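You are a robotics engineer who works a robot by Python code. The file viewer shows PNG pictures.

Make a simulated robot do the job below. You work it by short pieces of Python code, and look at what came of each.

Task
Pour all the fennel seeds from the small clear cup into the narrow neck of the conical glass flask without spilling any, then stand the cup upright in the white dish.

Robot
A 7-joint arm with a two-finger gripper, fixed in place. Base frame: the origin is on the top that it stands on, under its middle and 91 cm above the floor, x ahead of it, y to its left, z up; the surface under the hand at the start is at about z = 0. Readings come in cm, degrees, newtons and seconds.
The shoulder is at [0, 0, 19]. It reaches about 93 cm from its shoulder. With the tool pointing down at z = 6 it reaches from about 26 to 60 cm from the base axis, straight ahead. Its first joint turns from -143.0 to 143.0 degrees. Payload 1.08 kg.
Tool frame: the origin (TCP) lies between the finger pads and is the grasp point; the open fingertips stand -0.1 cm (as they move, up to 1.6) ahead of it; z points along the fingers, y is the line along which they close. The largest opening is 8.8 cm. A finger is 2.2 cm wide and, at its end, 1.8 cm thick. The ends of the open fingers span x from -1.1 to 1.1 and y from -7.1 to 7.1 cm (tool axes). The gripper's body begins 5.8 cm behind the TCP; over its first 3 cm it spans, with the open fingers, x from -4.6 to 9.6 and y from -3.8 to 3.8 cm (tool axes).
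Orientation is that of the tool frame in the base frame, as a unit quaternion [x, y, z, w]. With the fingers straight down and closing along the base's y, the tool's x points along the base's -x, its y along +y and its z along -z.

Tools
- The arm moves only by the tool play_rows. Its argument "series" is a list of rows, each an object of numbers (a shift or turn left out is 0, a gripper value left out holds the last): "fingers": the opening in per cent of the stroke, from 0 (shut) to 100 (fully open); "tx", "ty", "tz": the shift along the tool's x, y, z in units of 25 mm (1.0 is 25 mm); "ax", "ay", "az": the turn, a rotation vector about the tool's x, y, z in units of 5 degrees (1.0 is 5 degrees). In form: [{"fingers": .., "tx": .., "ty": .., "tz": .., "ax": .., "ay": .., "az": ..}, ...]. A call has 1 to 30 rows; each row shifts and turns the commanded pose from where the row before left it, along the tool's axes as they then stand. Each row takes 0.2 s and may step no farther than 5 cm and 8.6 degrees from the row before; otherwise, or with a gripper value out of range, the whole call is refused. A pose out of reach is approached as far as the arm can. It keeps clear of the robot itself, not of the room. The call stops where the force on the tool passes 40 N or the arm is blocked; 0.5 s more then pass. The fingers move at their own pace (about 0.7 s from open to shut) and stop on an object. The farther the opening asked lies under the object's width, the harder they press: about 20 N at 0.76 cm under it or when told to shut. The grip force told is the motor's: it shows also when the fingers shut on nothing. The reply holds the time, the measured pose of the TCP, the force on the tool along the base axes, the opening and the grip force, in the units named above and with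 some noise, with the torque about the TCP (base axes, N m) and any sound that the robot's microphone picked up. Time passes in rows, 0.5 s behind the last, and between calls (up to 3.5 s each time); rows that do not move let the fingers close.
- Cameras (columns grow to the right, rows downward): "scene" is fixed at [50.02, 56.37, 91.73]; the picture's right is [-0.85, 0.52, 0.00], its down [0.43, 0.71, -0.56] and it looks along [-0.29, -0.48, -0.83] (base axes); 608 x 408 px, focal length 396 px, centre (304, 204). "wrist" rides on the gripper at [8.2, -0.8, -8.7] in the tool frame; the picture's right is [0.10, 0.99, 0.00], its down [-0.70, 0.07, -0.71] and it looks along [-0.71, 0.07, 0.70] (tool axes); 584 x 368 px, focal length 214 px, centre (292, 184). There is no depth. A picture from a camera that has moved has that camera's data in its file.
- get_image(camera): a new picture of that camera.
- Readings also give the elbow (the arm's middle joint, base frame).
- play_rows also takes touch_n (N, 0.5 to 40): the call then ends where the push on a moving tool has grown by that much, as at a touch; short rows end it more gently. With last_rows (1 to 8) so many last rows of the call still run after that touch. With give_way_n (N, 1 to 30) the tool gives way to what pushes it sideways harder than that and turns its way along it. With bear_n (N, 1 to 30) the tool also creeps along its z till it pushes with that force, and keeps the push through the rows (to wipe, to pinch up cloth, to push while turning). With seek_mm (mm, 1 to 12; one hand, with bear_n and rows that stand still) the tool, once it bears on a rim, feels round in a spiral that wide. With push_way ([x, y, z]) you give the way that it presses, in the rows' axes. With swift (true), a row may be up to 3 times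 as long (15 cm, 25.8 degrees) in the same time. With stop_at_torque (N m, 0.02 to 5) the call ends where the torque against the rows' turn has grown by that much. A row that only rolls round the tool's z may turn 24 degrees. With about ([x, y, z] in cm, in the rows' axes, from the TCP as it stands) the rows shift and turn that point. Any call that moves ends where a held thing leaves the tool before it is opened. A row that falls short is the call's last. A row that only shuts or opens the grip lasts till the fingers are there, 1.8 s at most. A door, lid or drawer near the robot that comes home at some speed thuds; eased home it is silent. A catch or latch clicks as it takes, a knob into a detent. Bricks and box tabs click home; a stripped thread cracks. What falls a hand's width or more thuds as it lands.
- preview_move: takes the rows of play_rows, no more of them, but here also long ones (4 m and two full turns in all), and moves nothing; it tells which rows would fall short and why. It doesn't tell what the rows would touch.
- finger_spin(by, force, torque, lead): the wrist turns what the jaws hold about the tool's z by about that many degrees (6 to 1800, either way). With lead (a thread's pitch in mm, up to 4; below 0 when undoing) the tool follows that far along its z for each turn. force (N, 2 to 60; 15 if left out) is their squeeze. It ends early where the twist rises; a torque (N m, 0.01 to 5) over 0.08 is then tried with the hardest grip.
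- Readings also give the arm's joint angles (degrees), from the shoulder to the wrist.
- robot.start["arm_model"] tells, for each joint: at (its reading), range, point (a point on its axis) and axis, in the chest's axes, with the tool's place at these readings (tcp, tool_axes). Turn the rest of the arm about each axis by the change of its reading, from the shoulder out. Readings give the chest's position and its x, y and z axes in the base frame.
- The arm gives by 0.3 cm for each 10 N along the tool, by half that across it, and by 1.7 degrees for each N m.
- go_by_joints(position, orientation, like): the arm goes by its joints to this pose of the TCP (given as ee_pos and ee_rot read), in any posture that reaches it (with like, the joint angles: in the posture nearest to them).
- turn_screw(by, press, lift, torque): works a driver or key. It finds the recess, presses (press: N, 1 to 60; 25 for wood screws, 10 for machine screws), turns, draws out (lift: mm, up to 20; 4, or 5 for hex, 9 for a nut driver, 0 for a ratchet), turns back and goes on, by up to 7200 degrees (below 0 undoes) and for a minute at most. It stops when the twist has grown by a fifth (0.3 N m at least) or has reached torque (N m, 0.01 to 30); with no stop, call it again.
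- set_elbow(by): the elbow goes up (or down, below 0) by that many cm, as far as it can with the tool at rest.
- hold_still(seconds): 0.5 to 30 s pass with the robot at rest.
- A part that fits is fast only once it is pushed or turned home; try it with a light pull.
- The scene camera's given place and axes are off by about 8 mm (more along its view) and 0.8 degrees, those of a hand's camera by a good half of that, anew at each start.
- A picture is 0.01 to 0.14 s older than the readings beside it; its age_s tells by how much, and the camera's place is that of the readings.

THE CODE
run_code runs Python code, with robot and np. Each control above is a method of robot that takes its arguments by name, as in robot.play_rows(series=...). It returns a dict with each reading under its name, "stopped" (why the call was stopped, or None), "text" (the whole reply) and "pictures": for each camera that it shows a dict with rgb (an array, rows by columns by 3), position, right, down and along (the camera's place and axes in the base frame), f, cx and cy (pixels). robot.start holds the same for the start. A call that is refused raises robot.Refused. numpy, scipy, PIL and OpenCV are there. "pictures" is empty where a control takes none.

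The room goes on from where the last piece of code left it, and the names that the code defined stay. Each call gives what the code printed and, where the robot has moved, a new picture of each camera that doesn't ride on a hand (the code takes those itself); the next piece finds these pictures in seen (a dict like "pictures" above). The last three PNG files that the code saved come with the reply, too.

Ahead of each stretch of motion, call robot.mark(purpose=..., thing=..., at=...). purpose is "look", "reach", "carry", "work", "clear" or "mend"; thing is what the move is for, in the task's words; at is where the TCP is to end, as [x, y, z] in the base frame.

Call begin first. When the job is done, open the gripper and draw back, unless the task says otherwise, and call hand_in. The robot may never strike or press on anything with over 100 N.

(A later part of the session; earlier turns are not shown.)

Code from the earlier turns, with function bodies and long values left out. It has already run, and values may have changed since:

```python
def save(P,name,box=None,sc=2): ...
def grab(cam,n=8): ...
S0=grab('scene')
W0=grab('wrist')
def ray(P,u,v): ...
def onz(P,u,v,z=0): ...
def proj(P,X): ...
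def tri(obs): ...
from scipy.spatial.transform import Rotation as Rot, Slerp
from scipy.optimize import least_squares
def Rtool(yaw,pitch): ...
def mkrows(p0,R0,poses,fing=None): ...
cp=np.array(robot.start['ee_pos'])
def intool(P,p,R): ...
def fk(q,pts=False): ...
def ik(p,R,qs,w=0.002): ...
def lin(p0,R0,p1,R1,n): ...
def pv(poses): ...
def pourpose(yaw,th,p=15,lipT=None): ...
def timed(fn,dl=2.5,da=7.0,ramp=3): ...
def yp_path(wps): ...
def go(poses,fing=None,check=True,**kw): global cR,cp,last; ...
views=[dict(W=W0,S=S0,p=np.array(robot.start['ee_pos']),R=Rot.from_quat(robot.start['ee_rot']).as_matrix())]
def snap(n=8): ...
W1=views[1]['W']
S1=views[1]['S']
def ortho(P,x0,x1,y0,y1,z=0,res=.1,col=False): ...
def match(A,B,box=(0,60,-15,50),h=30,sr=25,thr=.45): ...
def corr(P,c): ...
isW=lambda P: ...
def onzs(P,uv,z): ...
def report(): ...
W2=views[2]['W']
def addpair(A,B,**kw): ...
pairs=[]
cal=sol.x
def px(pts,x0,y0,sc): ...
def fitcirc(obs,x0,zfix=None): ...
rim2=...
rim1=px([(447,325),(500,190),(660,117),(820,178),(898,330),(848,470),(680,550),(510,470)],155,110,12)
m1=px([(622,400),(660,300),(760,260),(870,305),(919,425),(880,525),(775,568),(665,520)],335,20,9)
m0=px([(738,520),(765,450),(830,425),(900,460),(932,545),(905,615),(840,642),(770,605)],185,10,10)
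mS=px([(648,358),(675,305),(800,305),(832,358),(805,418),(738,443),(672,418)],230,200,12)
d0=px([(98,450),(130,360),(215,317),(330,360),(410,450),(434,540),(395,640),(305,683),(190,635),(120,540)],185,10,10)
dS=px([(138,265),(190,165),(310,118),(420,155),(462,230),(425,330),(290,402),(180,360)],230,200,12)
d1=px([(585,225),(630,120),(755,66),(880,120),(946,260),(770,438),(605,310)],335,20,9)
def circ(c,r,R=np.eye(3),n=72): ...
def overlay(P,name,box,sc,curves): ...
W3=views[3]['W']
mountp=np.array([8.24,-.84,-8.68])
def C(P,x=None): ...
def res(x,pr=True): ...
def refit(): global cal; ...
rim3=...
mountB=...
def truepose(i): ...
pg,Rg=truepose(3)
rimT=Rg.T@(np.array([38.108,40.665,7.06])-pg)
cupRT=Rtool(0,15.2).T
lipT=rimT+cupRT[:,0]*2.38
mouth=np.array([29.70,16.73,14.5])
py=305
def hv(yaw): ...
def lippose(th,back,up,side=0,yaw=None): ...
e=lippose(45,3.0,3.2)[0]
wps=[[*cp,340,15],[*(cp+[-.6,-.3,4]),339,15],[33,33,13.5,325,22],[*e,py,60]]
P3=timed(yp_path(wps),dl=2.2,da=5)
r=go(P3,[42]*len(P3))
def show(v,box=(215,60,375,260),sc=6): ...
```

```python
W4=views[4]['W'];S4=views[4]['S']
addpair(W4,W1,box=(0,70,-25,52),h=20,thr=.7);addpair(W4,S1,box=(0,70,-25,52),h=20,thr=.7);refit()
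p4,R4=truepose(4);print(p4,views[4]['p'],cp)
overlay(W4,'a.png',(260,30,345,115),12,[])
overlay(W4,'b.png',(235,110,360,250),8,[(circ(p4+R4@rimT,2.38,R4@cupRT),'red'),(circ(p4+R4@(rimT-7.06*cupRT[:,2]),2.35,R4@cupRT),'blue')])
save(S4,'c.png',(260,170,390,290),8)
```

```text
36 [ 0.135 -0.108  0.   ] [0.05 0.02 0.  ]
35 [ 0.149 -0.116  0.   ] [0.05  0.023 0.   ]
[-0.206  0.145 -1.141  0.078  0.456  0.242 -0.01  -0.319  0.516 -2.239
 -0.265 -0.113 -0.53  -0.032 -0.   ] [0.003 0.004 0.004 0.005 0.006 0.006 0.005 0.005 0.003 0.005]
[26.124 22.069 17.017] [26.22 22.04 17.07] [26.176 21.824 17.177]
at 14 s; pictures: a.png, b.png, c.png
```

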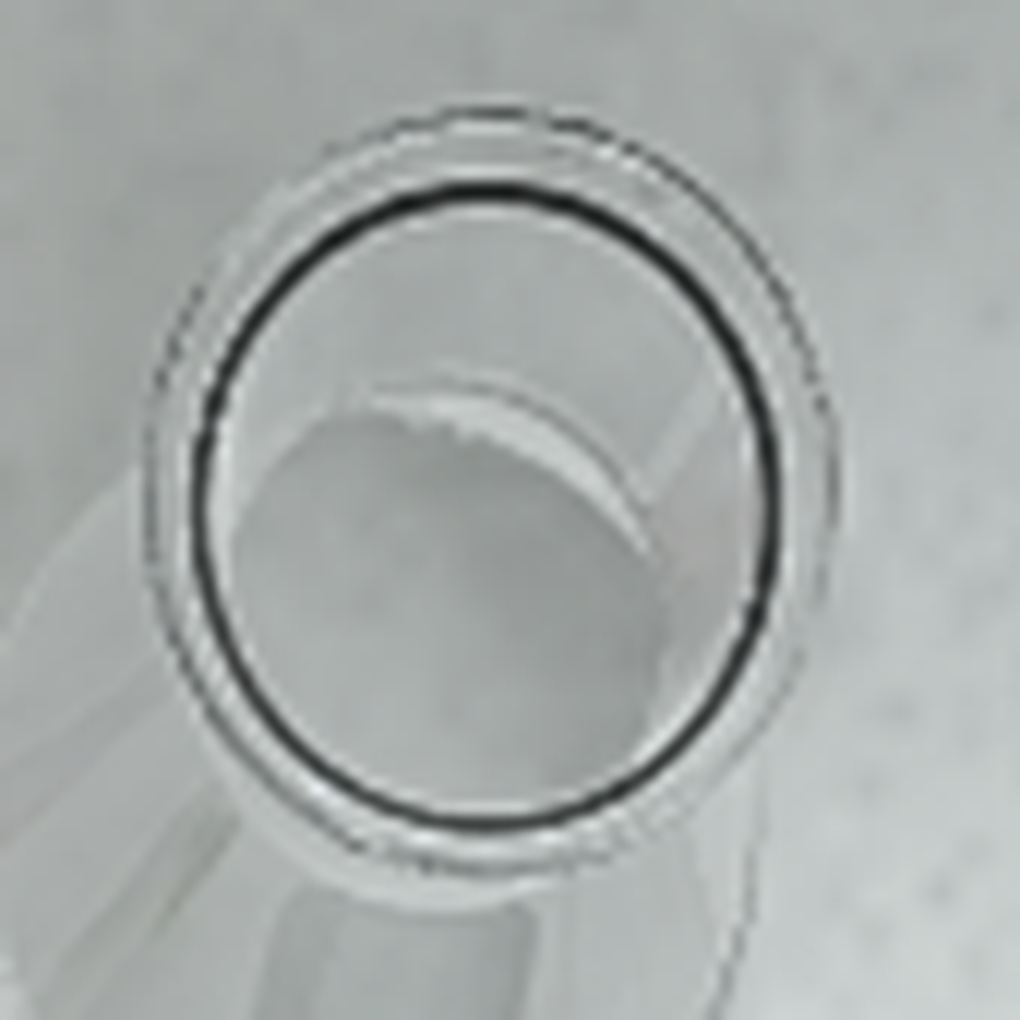

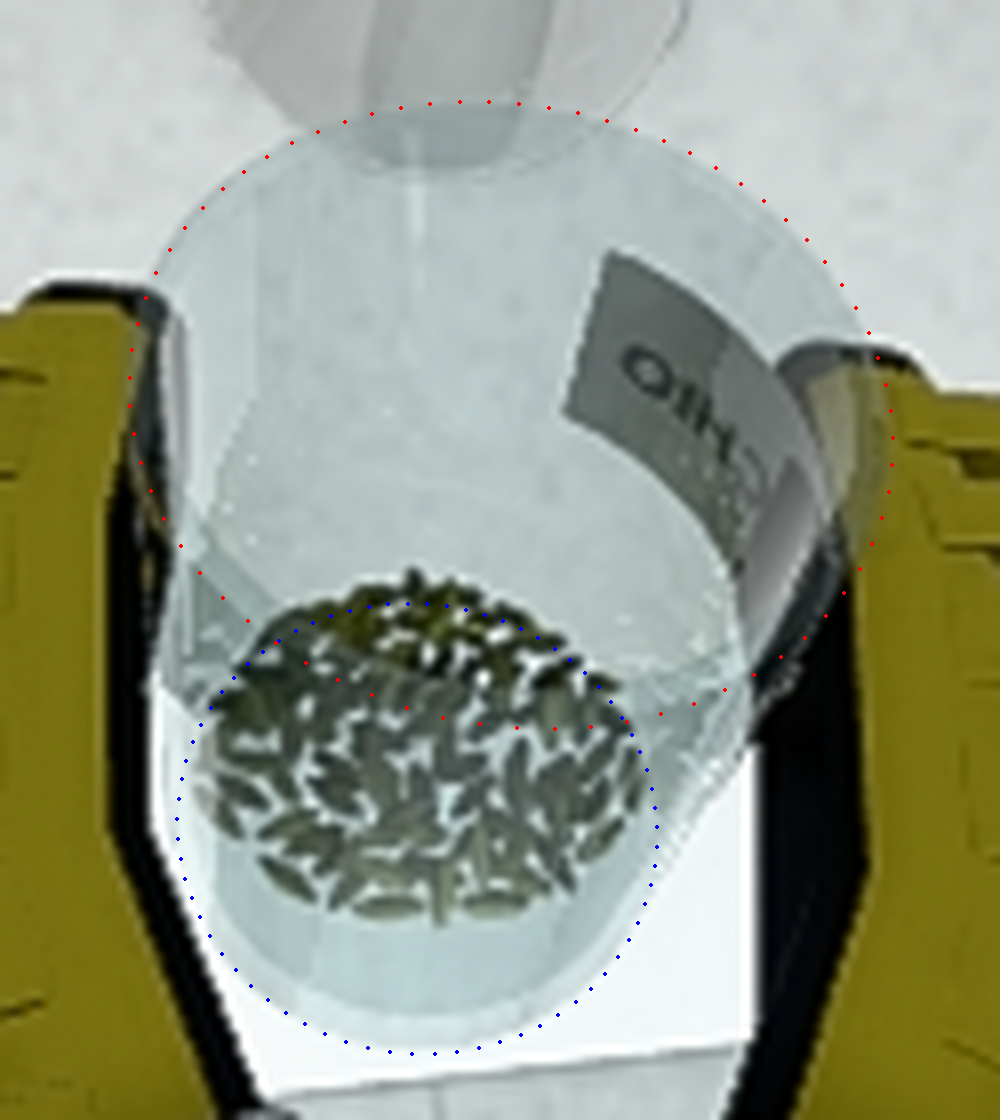

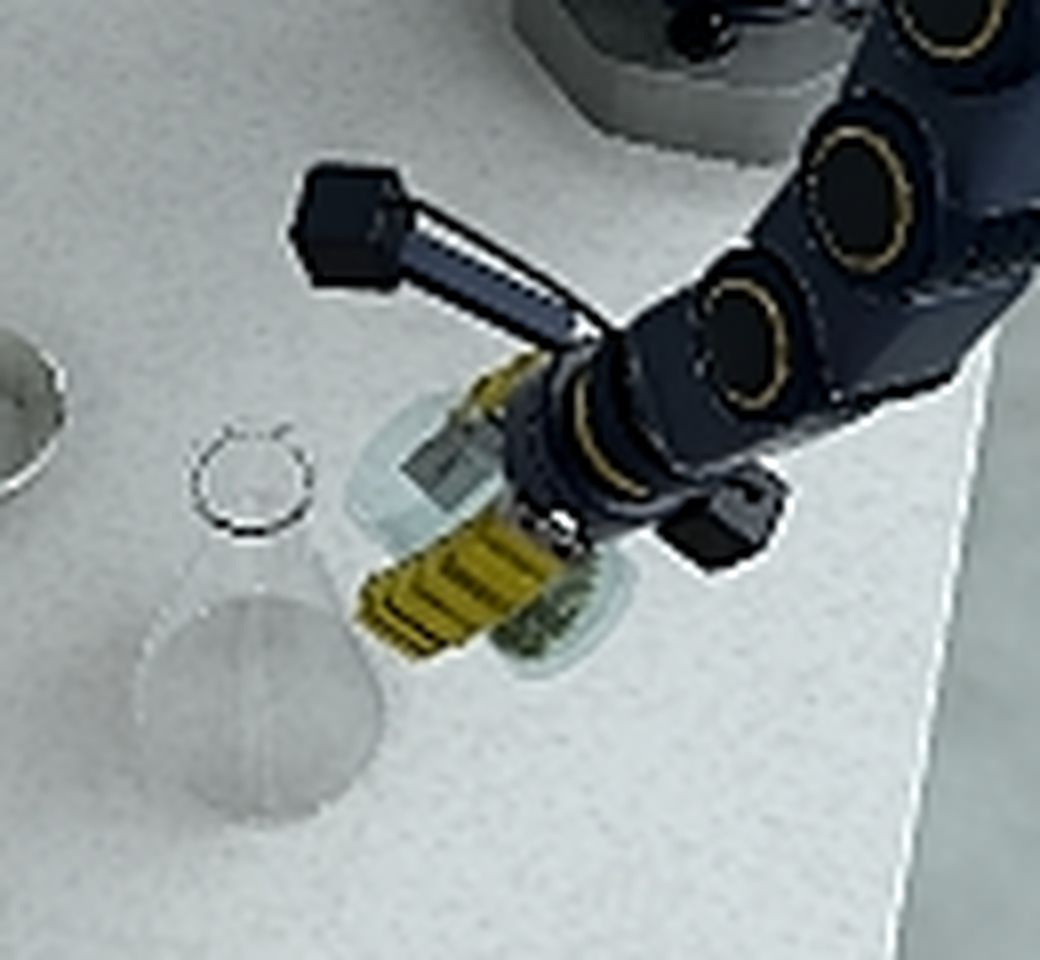

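```python
mo4=px([(145,490),(200,290),(330,152),(490,112),(660,165),(780,295),(836,490),(790,690),(600,855),(480,873),(355,847),(215,720)],260,30,12)
mi4=px([(200,510),(240,340),(350,228),(490,192),(630,235),(735,355),(772,510),(735,665),(620,790),(480,825),(345,790),(240,675)],260,30,12)
mo1=px([(618,400),(660,298),(760,258),(870,305),(920,425),(880,525),(775,570),(662,525)],335,20,9)
print(fitcirc([(W4,mo4),(W1,mo1)],[29.7,16.7,14.4,1.9]))
print(fitcirc([(W4,mi4),(W0,m0),(S0,mS)],[29.7,16.7,14.4,1.6]))
print(fitcirc([(W4,mi4)],[29.7,16.7,14.4,1.6],14.4))
pg,Rg=truepose(3);cc=fitcirc([(W3,rim3)],[38,40.6,7,2.5],7.03)[0];print(cc, fitcirc([(W2,rim2),(W1,rim1)],[38,40.6,7,2.5]))
print(Rg.T@(np.r_[cc[:2],7.03]-pg))
ring=circ([mouth[0],mouth[1],14.4],1.72,n=180)
def clear(p,Q):
    L=(ring-(p+Q@rimT))@(Q@cupRT);dr=np.hypot(L[:,0],L[:,1])-2.38
    return (np.where(L[:,2]<0,dr,np.hypot(dr,L[:,2]))-.2).min()
for th in (65,75,85,95,105,115,125):
    print(th,[[round(float(clear(*lippose(th,b,u))),2) for u in (.2,.5,.8,1.1)] for b in (.3,.7)])
overlay(S4,'c.png',(270,205,350,280),12,[(circ(p4+R4@rimT,2.38,R4@cupRT),'red'),(circ(p4+R4@(rimT-7.06*cupRT[:,2]),2.35,R4@cupRT),'blue'),(ring[::5],'green')])
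```

```text
(array([29.742, 16.731, 14.451,  1.912]), np.float64(0.039))
(array([29.732, 16.697, 13.986,  1.689]), np.float64(0.07))
(array([29.736, 16.785, 14.4  ,  1.578]), np.float64(0.007))
[38.16  40.635  7.     2.37 ] (array([38.06 , 40.411,  7.005,  2.39 ]), np.float64(0.041))
[ 2.379  0.037 -1.064]
65 [[-0.53, -0.26, 0.01, 0.28], [-0.36, -0.09, 0.18, 0.45]]
75 [[-0.28, 0.01, 0.3, 0.59], [-0.18, 0.11, 0.4, 0.69]]
85 [[-0.03, 0.27, 0.57, 0.87], [0.01, 0.31, 0.6, 0.9]]
95 [[0.22, 0.52, 0.82, 1.11], [0.18, 0.48, 0.78, 1.08]]
105 [[0.45, 0.74, 1.03, 1.32], [0.35, 0.64, 0.93, 1.22]]
115 [[0.57, 0.83, 1.09, 1.36], [0.5, 0.77, 1.03, 1.3]]
125 [[0.54, 0.81, 1.07, 1.35], [0.5, 0.76, 1.02, 1.29]]
at 14 s; pictures: c.png
```

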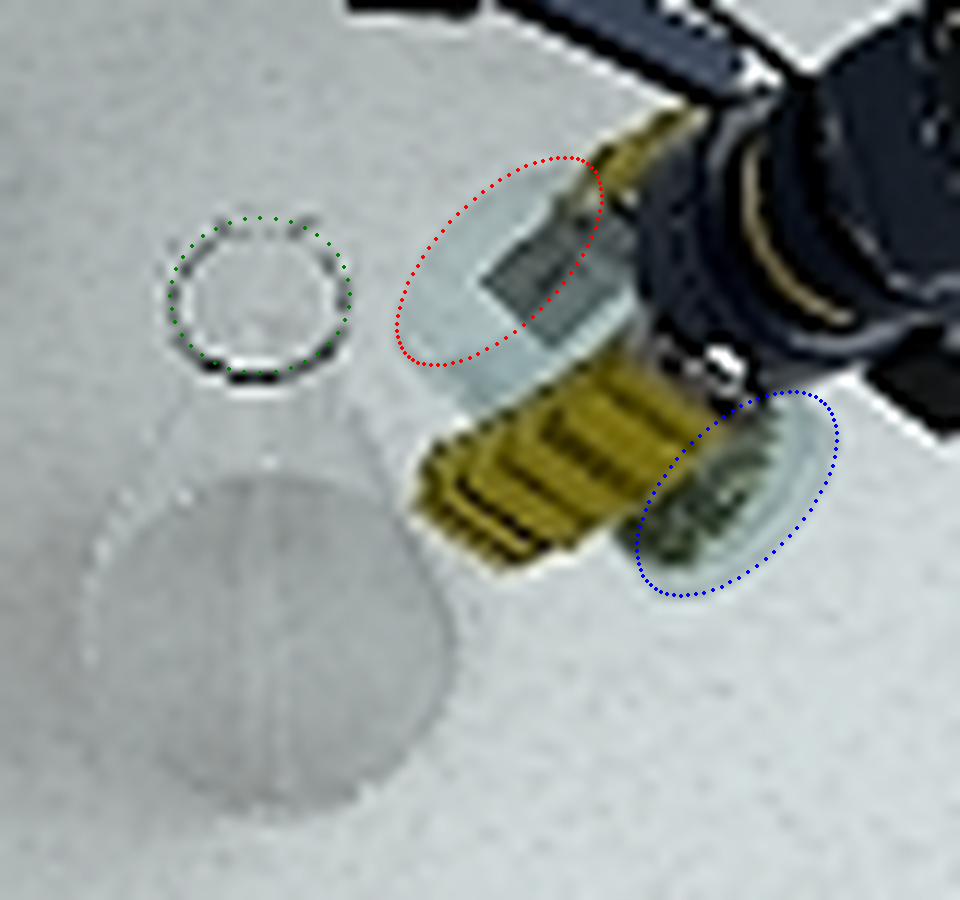

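```python
mouth=np.array([29.74,16.74,14.5]);rimT=np.array([2.39,.035,-1.10]);lipT=rimT+cupRT[:,0]*2.38
ring=circ([mouth[0],mouth[1],14.4],1.72,n=180)
off=np.array([0,-.15,.15])
def lp(th,b,u,s=0,k=1):
    p,Q=lippose(th,b,u,s);return p+off*k,Q
robot.mark(purpose='work',thing='fennel seeds into the conical glass flask',at=lp(125,.5,.2)[0].tolist())
n=12;ss=(1-np.cos(np.linspace(0,np.pi,n+1)[1:]))/2
poses=[lp(45+35*s,3-2.4*s,3.2-2.2*s,0,s) for s in ss]
print([round(float(clear(*p)),2) for p in poses])
def look(box=(225,75,375,250)):
    v=snap(4);i=len(views)-1;v['W']['id']=i
    try:
        addpair(v['W'],S1,box=(0,70,-25,52),h=20,thr=.65)
        if len(pairs[-1][2])<5: pairs.pop()
    except Exception as ex: print(ex)
    refit();p,Q=truepose(i);L=p+Q@lipT-mouth
    print('lip fwd,side,up',L@hv(py),L@hv(py+90),L[2],'clear',clear(p,Q),'true-cmd',p-cp)
    overlay(v['W'],'b.png',box,6,[(circ(mouth,1.91,n=36),'red'),(np.array([p+Q@lipT]),'blue')]);save(v['W'],'w.png',None,2)
    save(v['S'],'c.png',(250,190,350,290),9)
r=go(poses)
if r: look()
```

```text
[2.99, 2.87, 2.68, 2.43, 2.13, 1.82, 1.53, 1.27, 1.06, 0.92, 0.84, 0.81]
12 rows t: 16.5
ee_pos: [27.74, 19.54, 17.09]
ee_rot: [0.886, -0.461, -0.041, -0.021]
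contact_force: [1.4, -1.4, -1.2]
wrist_torque: [-0.01, -0.01, 0.04]
width: 4.48
gripper_force: 19.5
joint angles: [-38.3, 8.2, 16.0, 30.2, -39.7, 13.0, -68.1]
elbow: [23.85, 7.82, 52.88]
joints allow a turn about the tool's z of: [310.0, -120.0]
chest position: [-0.01, 0.1, 27.54]
chest axes: [[1.0, 0.0, 0.0], [0.0, 1.0, 0.0], [0.0, 0.0, 1.0]]
err [-0.022  0.064 -0.015] [0.211 0.189 0.024]
22 [ 0.018 -0.167  0.   ] [0.018 0.036 0.   ]
[-0.203  0.137 -1.147  0.08   0.448  0.252 -0.013 -0.317  0.513 -2.24
 -0.269 -0.114 -0.536 -0.017  0.015] [0.003 0.004 0.004 0.005 0.006 0.006 0.005 0.005 0.003 0.005 0.004]
lip fwd,side,up -0.6196661813351281 -0.023392020350609225 1.080685325550796 clear 0.7737271699478196 true-cmd [-0.025  0.147 -0.055]
at 17 s; pictures: scene, b.png, w.png, c.png
```

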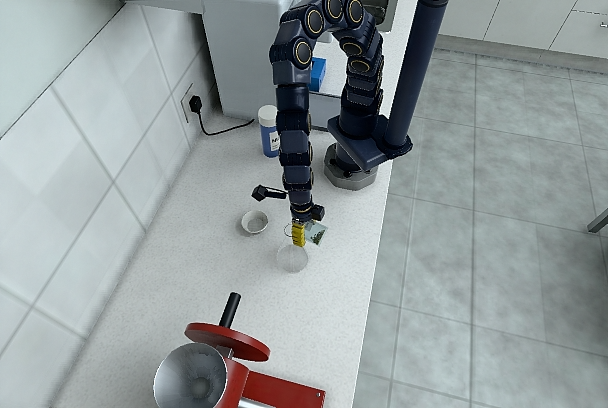

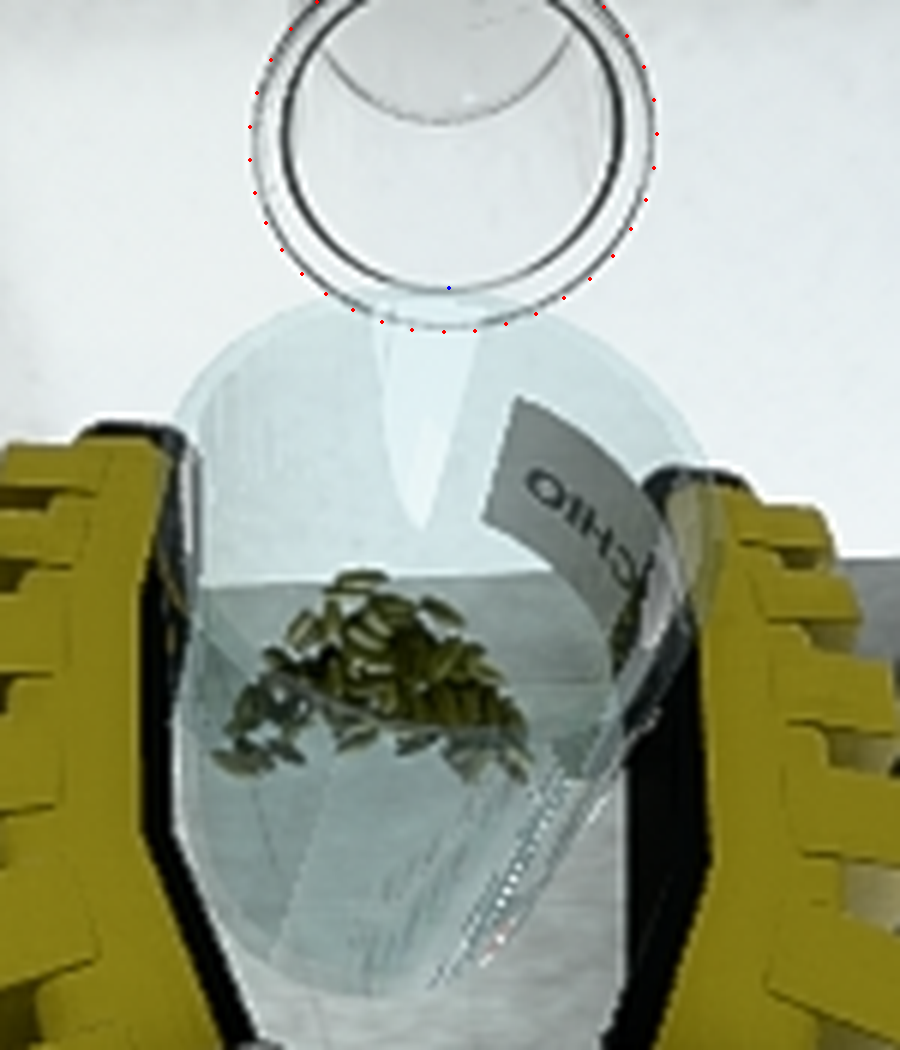

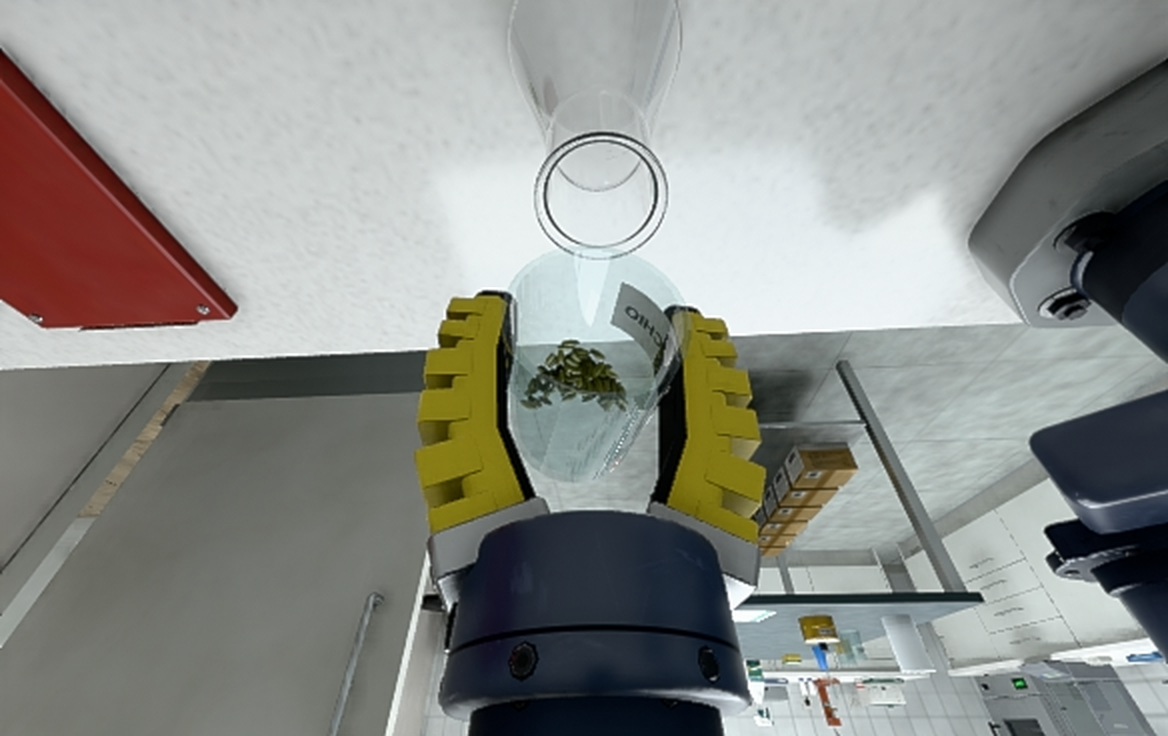

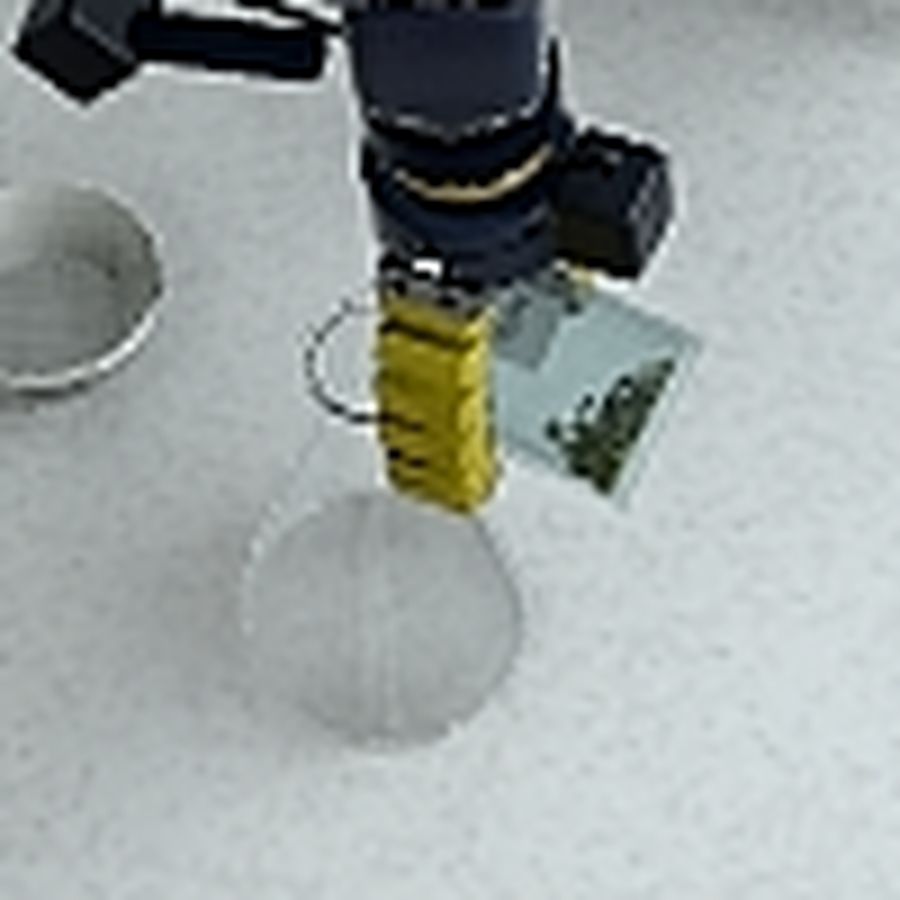

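```python
off=np.array([0.02,-.15,.08])
def seg(a,b,n):
    return [lp(*(np.array(a)+(np.array(b)-a)*s)) for s in np.linspace(0,1,n+1)[1:]]
poses=seg([80,.6,1.07],[96,.5,.35],14)
print([round(float(clear(p-off,Q)),2) for p,Q in poses])
r=go(poses)
if r: look()
```

```text
[0.73, 0.7, 0.67, 0.65, 0.62, 0.59, 0.56, 0.54, 0.51, 0.48, 0.45, 0.43, 0.4, 0.37]
14 rows t: 19.9
ee_pos: [28.14, 19.09, 16.98]
ee_rot: [0.872, -0.454, -0.162, -0.083]
contact_force: [0.3, -0.3, -1.1]
wrist_torque: [-0.02, 0.02, 0.04]
width: 4.48
gripper_force: 18.8
joint angles: [-33.5, 8.6, 27.8, 28.8, -43.2, 15.5, -82.5]
elbow: [26.22, 0.38, 49.46]
joints allow a turn about the tool's z of: [320.0, -90.0]
chest position: [-0.01, 0.1, 27.54]
chest axes: [[1.0, 0.0, 0.0], [0.0, 1.0, 0.0], [0.0, 0.0, 1.0]]
err [ 0.006  0.117 -0.147] [-0.094  0.098  0.018]
15 [-0.09  -0.097  0.   ] [0.014 0.043 0.   ]
[-0.201  0.141 -1.143  0.079  0.457  0.225 -0.011 -0.304  0.53  -2.205
 -0.267 -0.125 -0.551 -0.027  0.015] [0.003 0.004 0.004 0.005 0.006 0.006 0.005 0.005 0.003 0.005 0.004 0.004]
lip fwd,side,up -0.520605680676102 0.04531126946258187 0.31118032833811426 clear 0.3326313783036247 true-cmd [ 0.012  0.192 -0.114]
at 20 s; pictures: scene, b.png, w.png, c.png
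```

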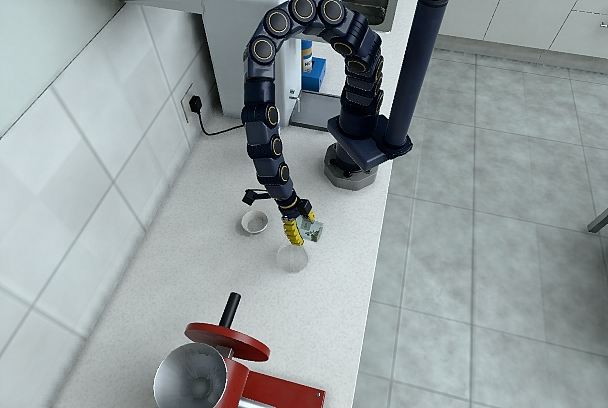

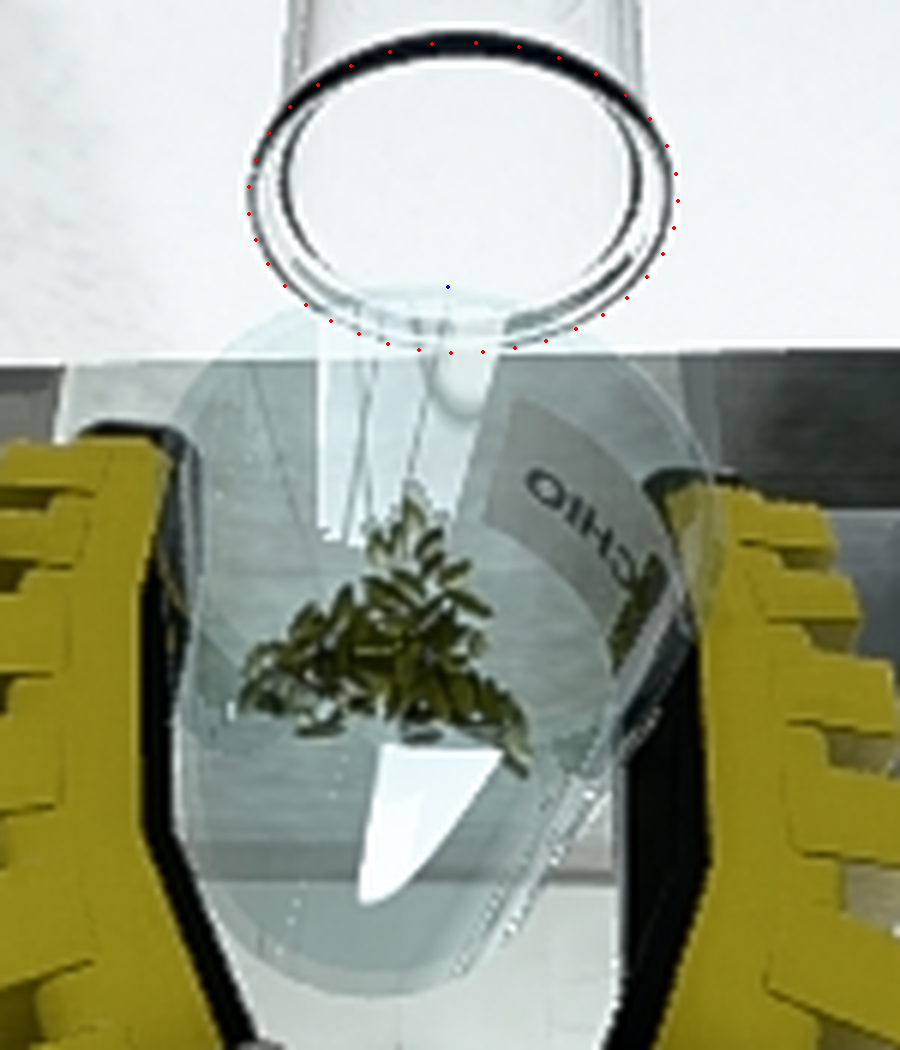

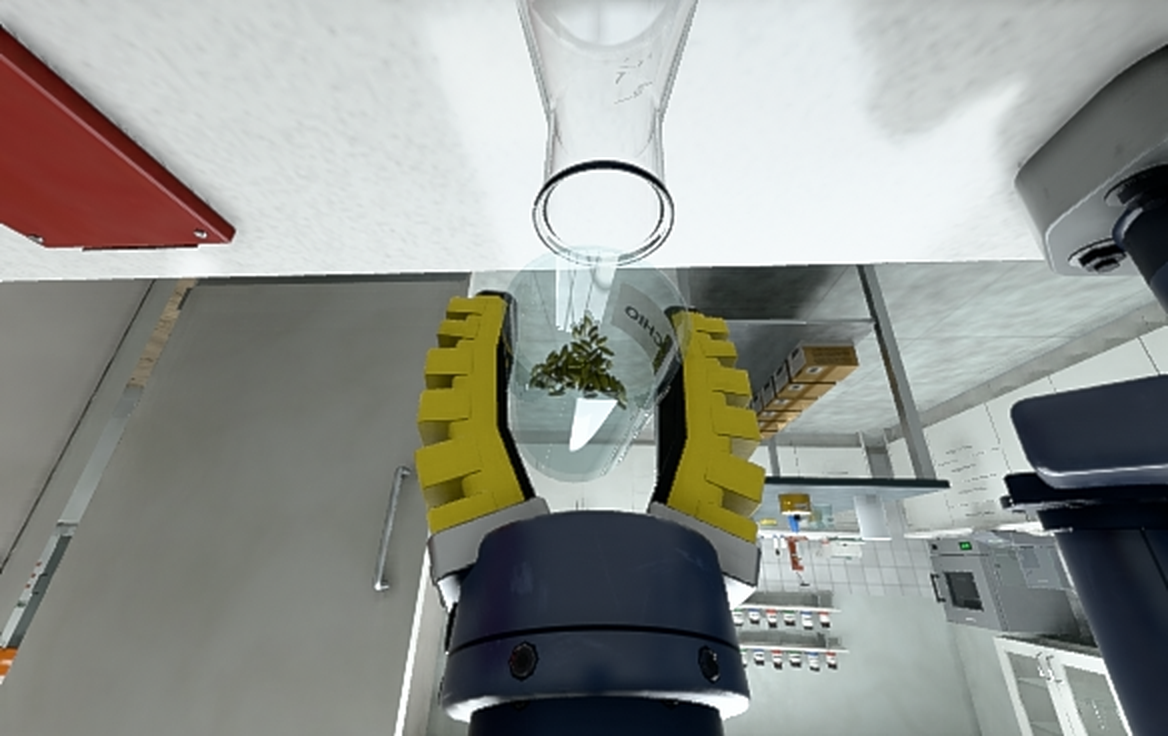

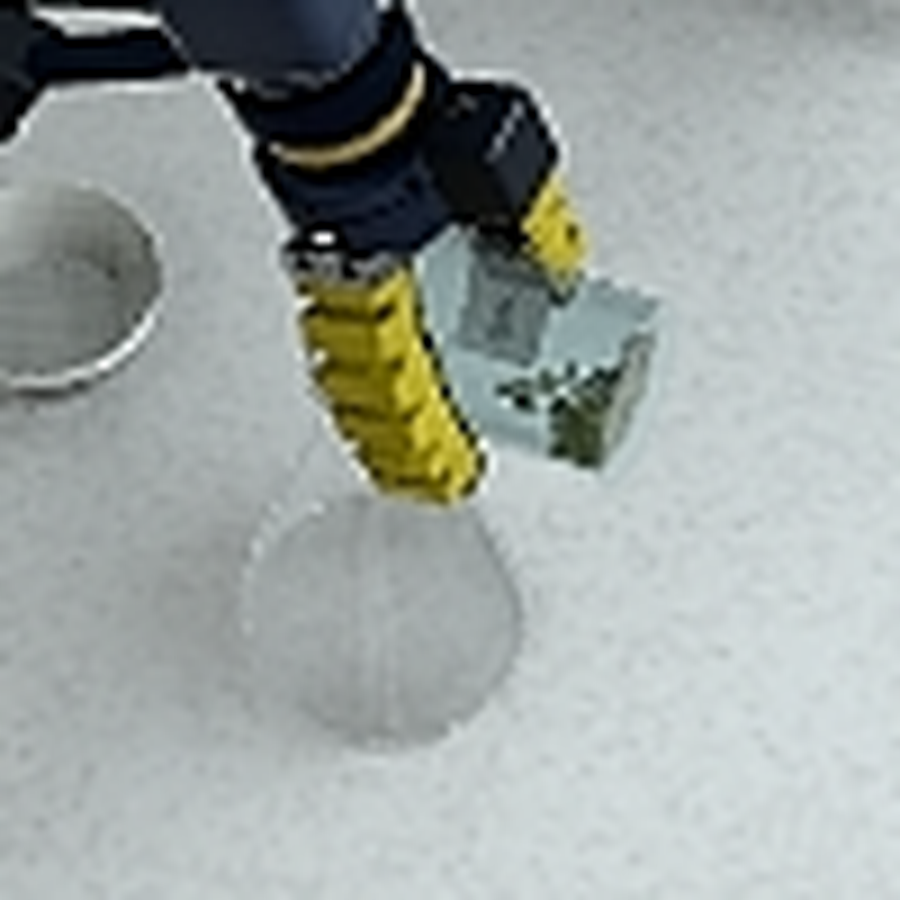

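```python
off=np.array([-0.02,-.2,.11])
print(pv(seg([96,.5,.35],[135,.45,.1],13)))
poses=seg([96,.5,.32],[105,.42,.1],22)
print([round(float(clear(p-off,Q)),2) for p,Q in poses])
r=go(poses)
if r: look()
```

```text
every row is in reach
[0.34, 0.34, 0.34, 0.34, 0.34, 0.33, 0.33, 0.33, 0.33, 0.33, 0.33, 0.33, 0.33, 0.33, 0.33, 0.33, 0.33, 0.33, 0.33, 0.33, 0.33, 0.33]
22 rows t: 24.8
ee_pos: [28.4, 18.68, 17.11]
ee_rot: [0.856, -0.446, -0.23, -0.122]
contact_force: [0.9, 0.1, -1.0]
wrist_torque: [-0.05, 0.0, -0.01]
width: 4.48
gripper_force: 19.2
joint angles: [-29.9, 9.5, 29.9, 27.8, -33.8, 16.5, -96.7]
elbow: [26.97, -1.91, 47.89]
joints allow a turn about the tool's z of: [320.0, -80.0]
chest position: [-0.01, 0.1, 27.54]
chest axes: [[1.0, 0.0, 0.0], [0.0, 1.0, 0.0], [0.0, 0.0, 1.0]]
err [ 0.046  0.128 -0.143] [ 0.277 -0.065 -0.098]
13 [-0.082  0.156  0.   ] [0.063 0.079 0.   ]
[-0.204  0.146 -1.139  0.068  0.456  0.215 -0.012 -0.297  0.534 -2.209
 -0.266 -0.13  -0.557 -0.032  0.006] [0.003 0.004 0.004 0.005 0.006 0.006 0.005 0.005 0.003 0.005 0.004 0.004
 0.004]
lip fwd,side,up -0.39386234946442034 -0.056543524101500854 0.04147292534961977 clear 0.2807896936689193 true-cmd [-0.007  0.135 -0.159]
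at 25 s; pictures: scene, b.png, w.png, c.png
```

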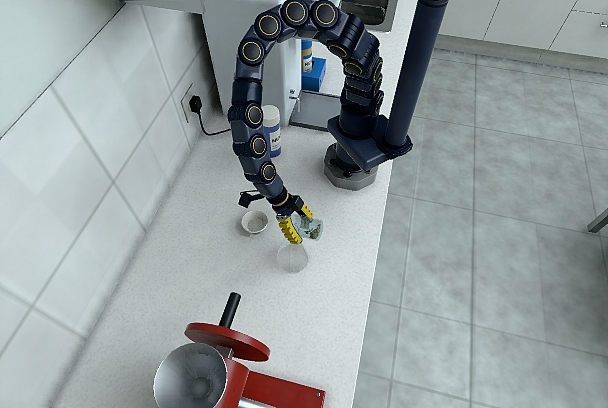

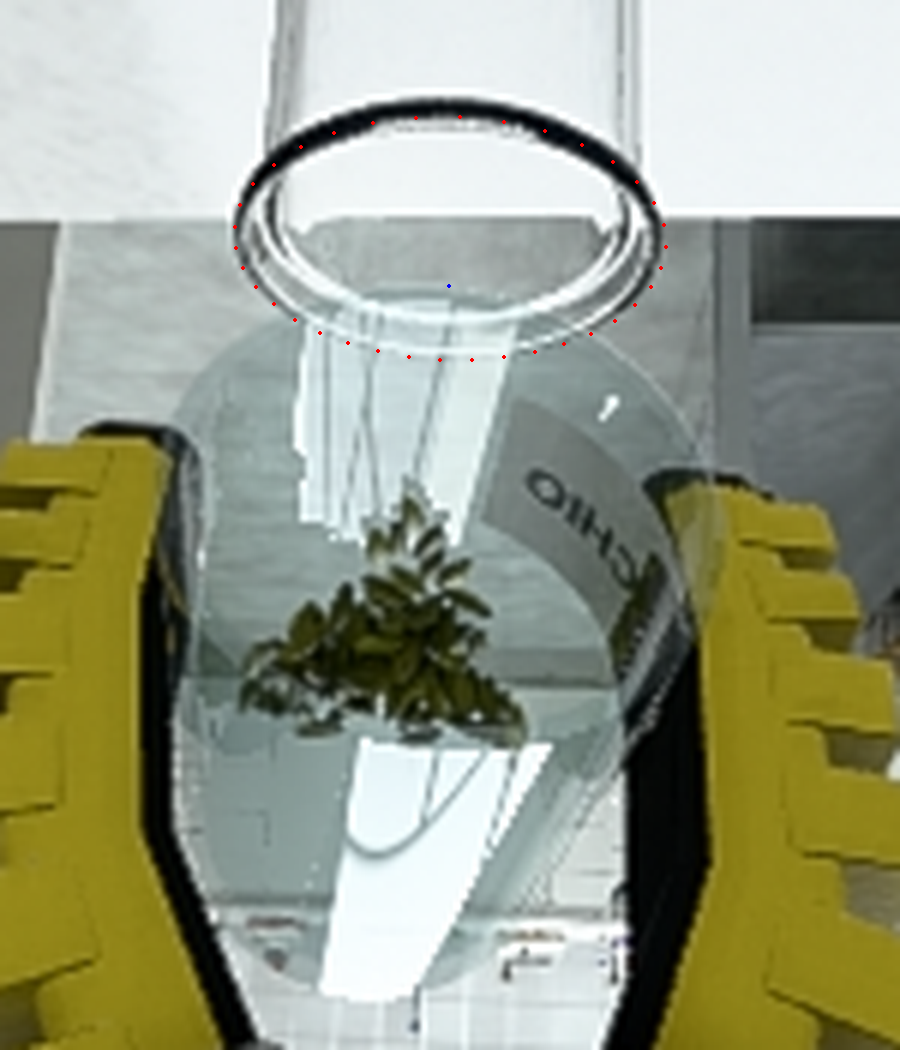

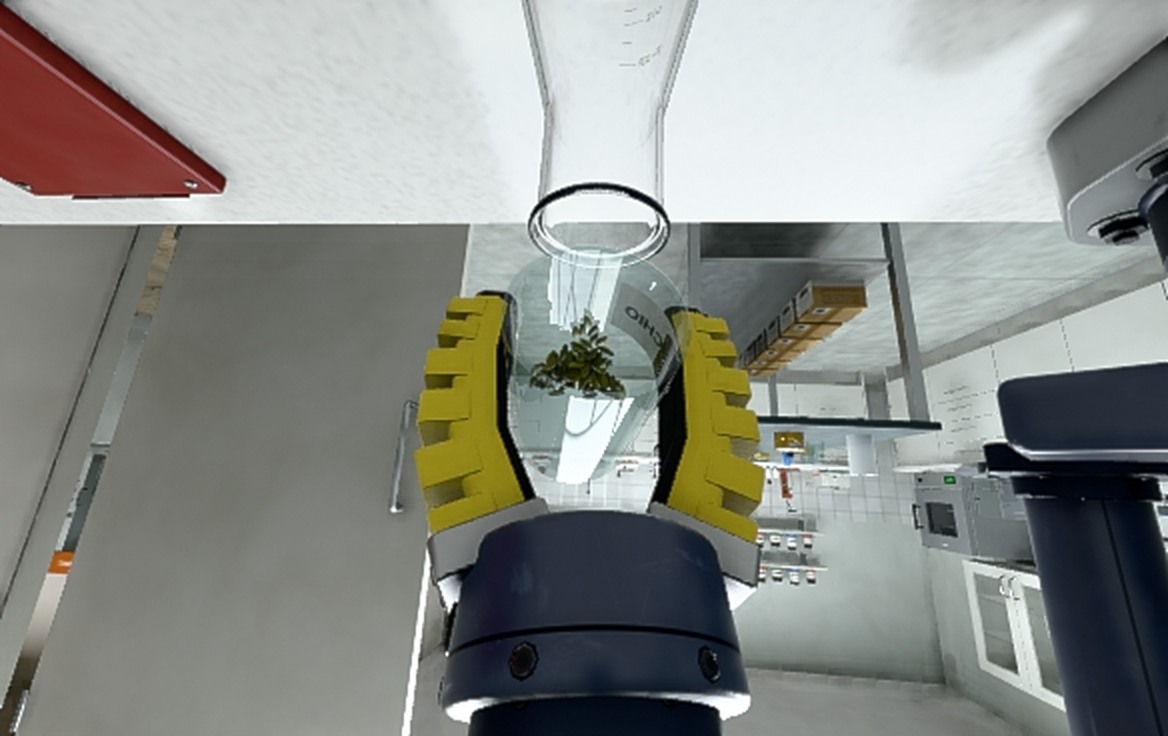

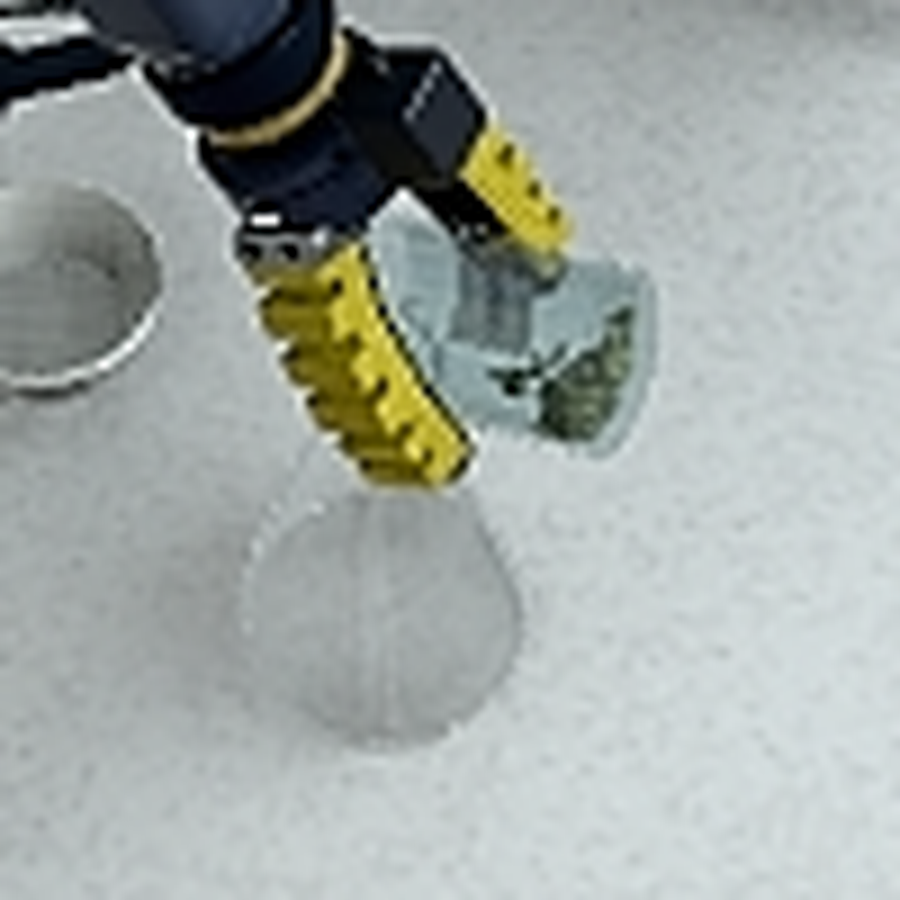

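```python
poses=seg([105,.42,.1],[112,.45,0.0],22)
print(round(float(clear(poses[-1][0]-off,poses[-1][1])),2))
r=go(poses)
if r: look()
```

```text
0.36
22 rows t: 29.4
ee_pos: [28.5, 18.28, 16.96]
ee_rot: [0.841, -0.438, -0.282, -0.145]
contact_force: [-1.0, 0.0, -1.1]
wrist_torque: [0.01, 0.0, 0.02]
width: 4.48
gripper_force: 19.3
joint angles: [-28.0, 10.5, 30.6, 26.9, -25.6, 17.7, -107.0]
elbow: [27.54, -3.0, 46.55]
joints allow a turn about the tool's z of: [330.0, -70.0]
chest position: [-0.01, 0.1, 27.54]
chest axes: [[1.0, 0.0, 0.0], [0.0, 1.0, 0.0], [0.0, 0.0, 1.0]]
err [-0.023 -0.031 -0.42 ] [-0.119  0.136  0.038]
9 [-0.034 -0.151  0.   ] [0.058 0.082 0.   ]
[-0.204  0.137 -1.122  0.071  0.456  0.23  -0.019 -0.312  0.541 -2.186
 -0.267 -0.123 -0.544 -0.026 -0.   ] [0.003 0.004 0.004 0.005 0.006 0.006 0.005 0.005 0.003 0.005 0.004 0.004
 0.003 0.006]
lip fwd,side,up -0.32584010490358273 -0.09583353800046818 -0.2305075189232273 clear 0.16999463052642128 true-cmd [ 0.022  0.053 -0.342]
at 29 s; pictures: scene, b.png, w.png, c.png
```

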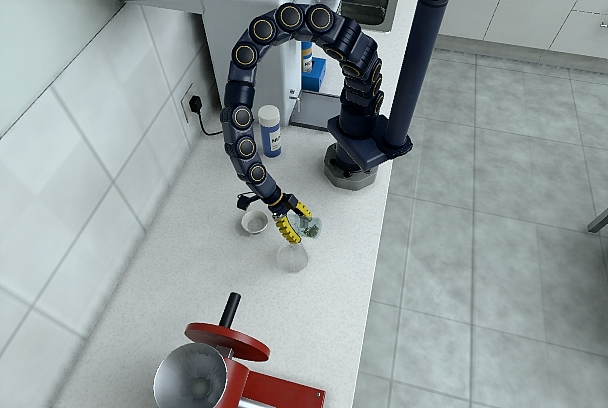

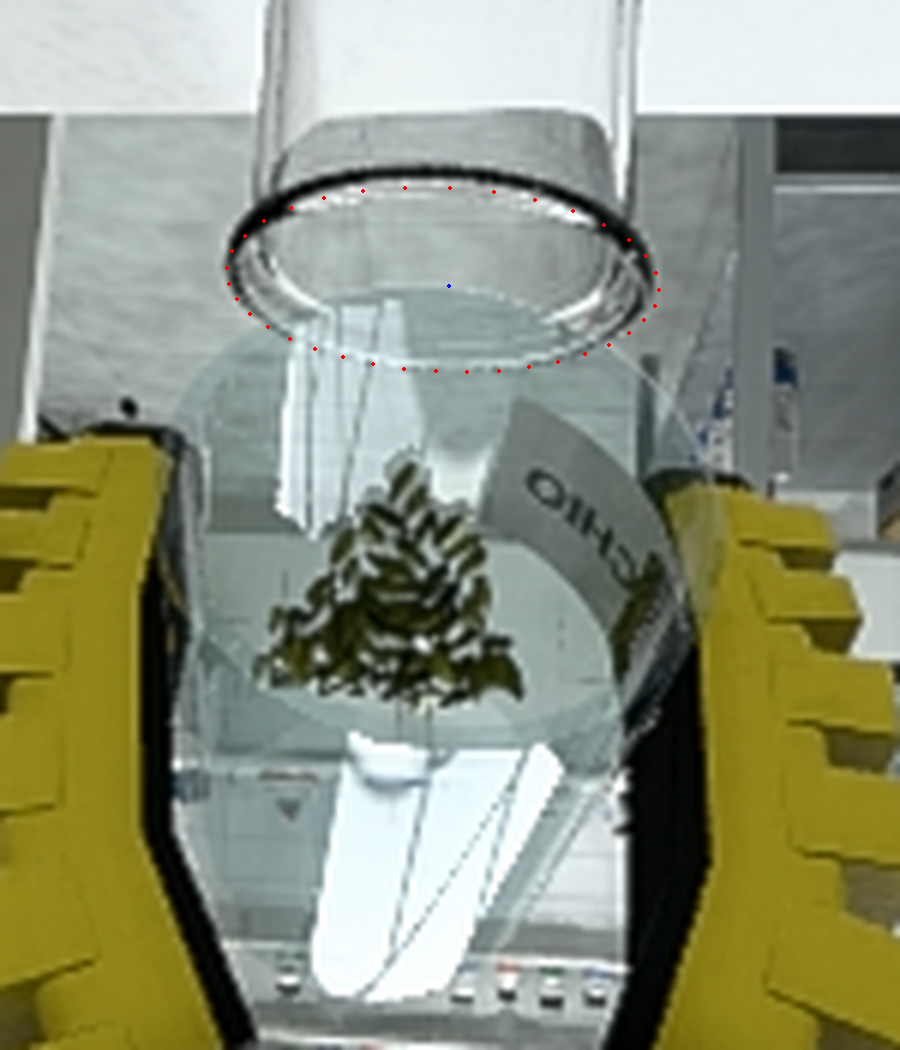

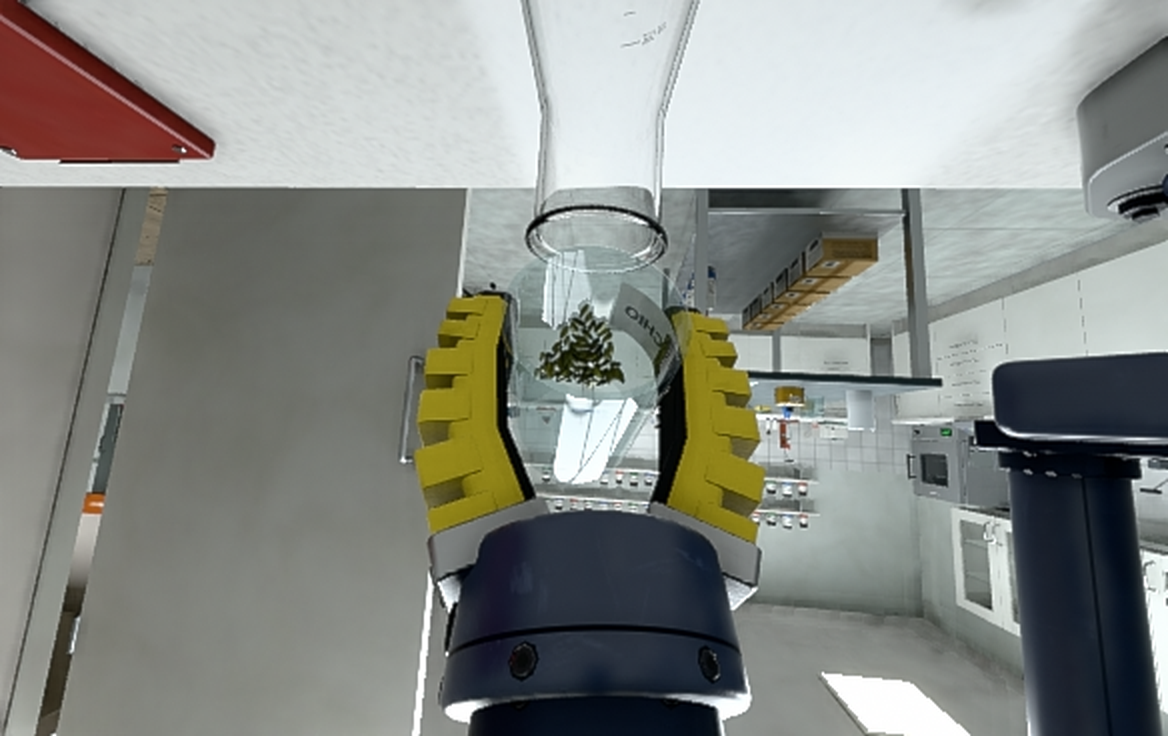

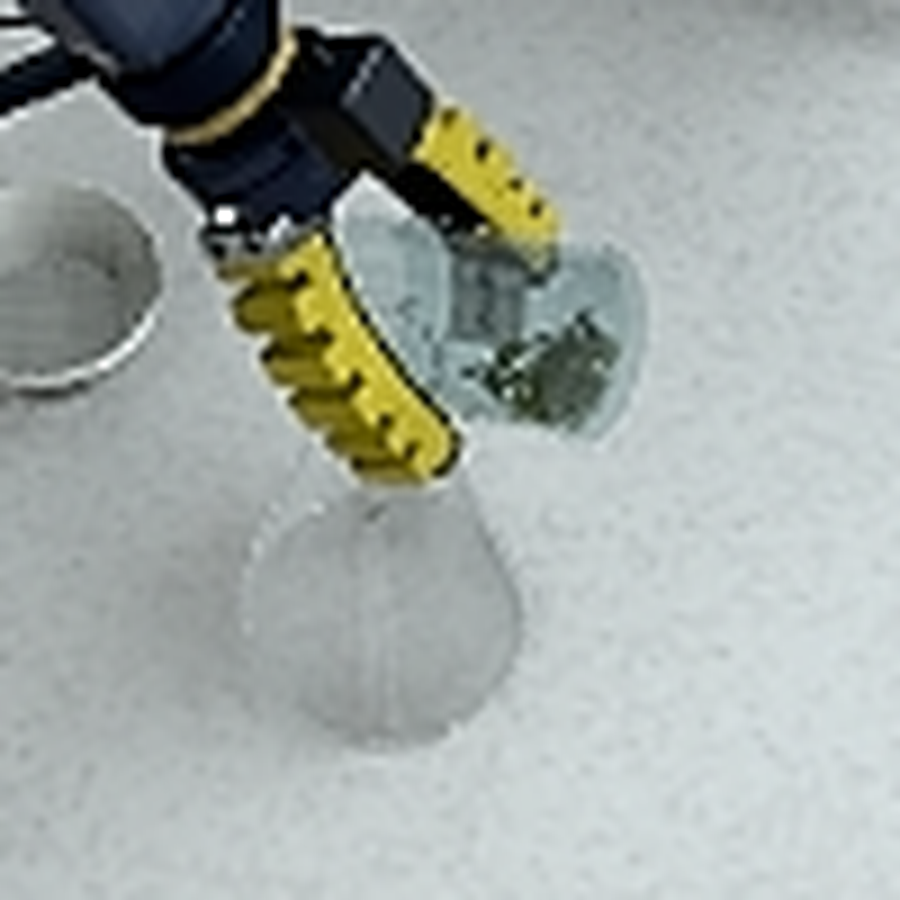

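```python
poses=seg([112,.45,0,0],[113,.53,.07,.07],5)+seg([113,.53,.07,.07],[116,.55,.07,.07],17)
r=go(poses)
if r: look()
```

```text
22 rows t: 33.8
ee_pos: [28.62, 18.33, 17.27]
ee_rot: [0.831, -0.433, -0.31, -0.163]
contact_force: [-0.3, 0.7, -1.0]
wrist_torque: [-0.03, 0.03, 0.02]
width: 4.48
gripper_force: 19.3
joint angles: [-26.7, 11.1, 30.3, 26.4, -19.5, 18.5, -113.2]
elbow: [28.08, -3.84, 46.11]
joints allow a turn about the tool's z of: [330.0, -60.0]
chest position: [-0.01, 0.1, 27.54]
chest axes: [[1.0, 0.0, 0.0], [0.0, 1.0, 0.0], [0.0, 0.0, 1.0]]
err [-0.016  0.059 -0.291] [ 0.071 -0.121 -0.097]
7 [-0.05  -0.054  0.   ] [0.022 0.009 0.   ]
[-0.204  0.138 -1.112  0.069  0.458  0.231 -0.026 -0.311  0.548 -2.172
 -0.267 -0.124 -0.54  -0.027 -0.006] [0.003 0.004 0.004 0.005 0.006 0.006 0.005 0.005 0.003 0.005 0.004 0.004
 0.003 0.006 0.006]
lip fwd,side,up -0.46902340705970746 -0.016038499636890753 -0.013365710945297593 clear 0.36469247852599723 true-cmd [-0.007  0.082 -0.193]
at 34 s; pictures: scene, b.png, w.png, c.png
```

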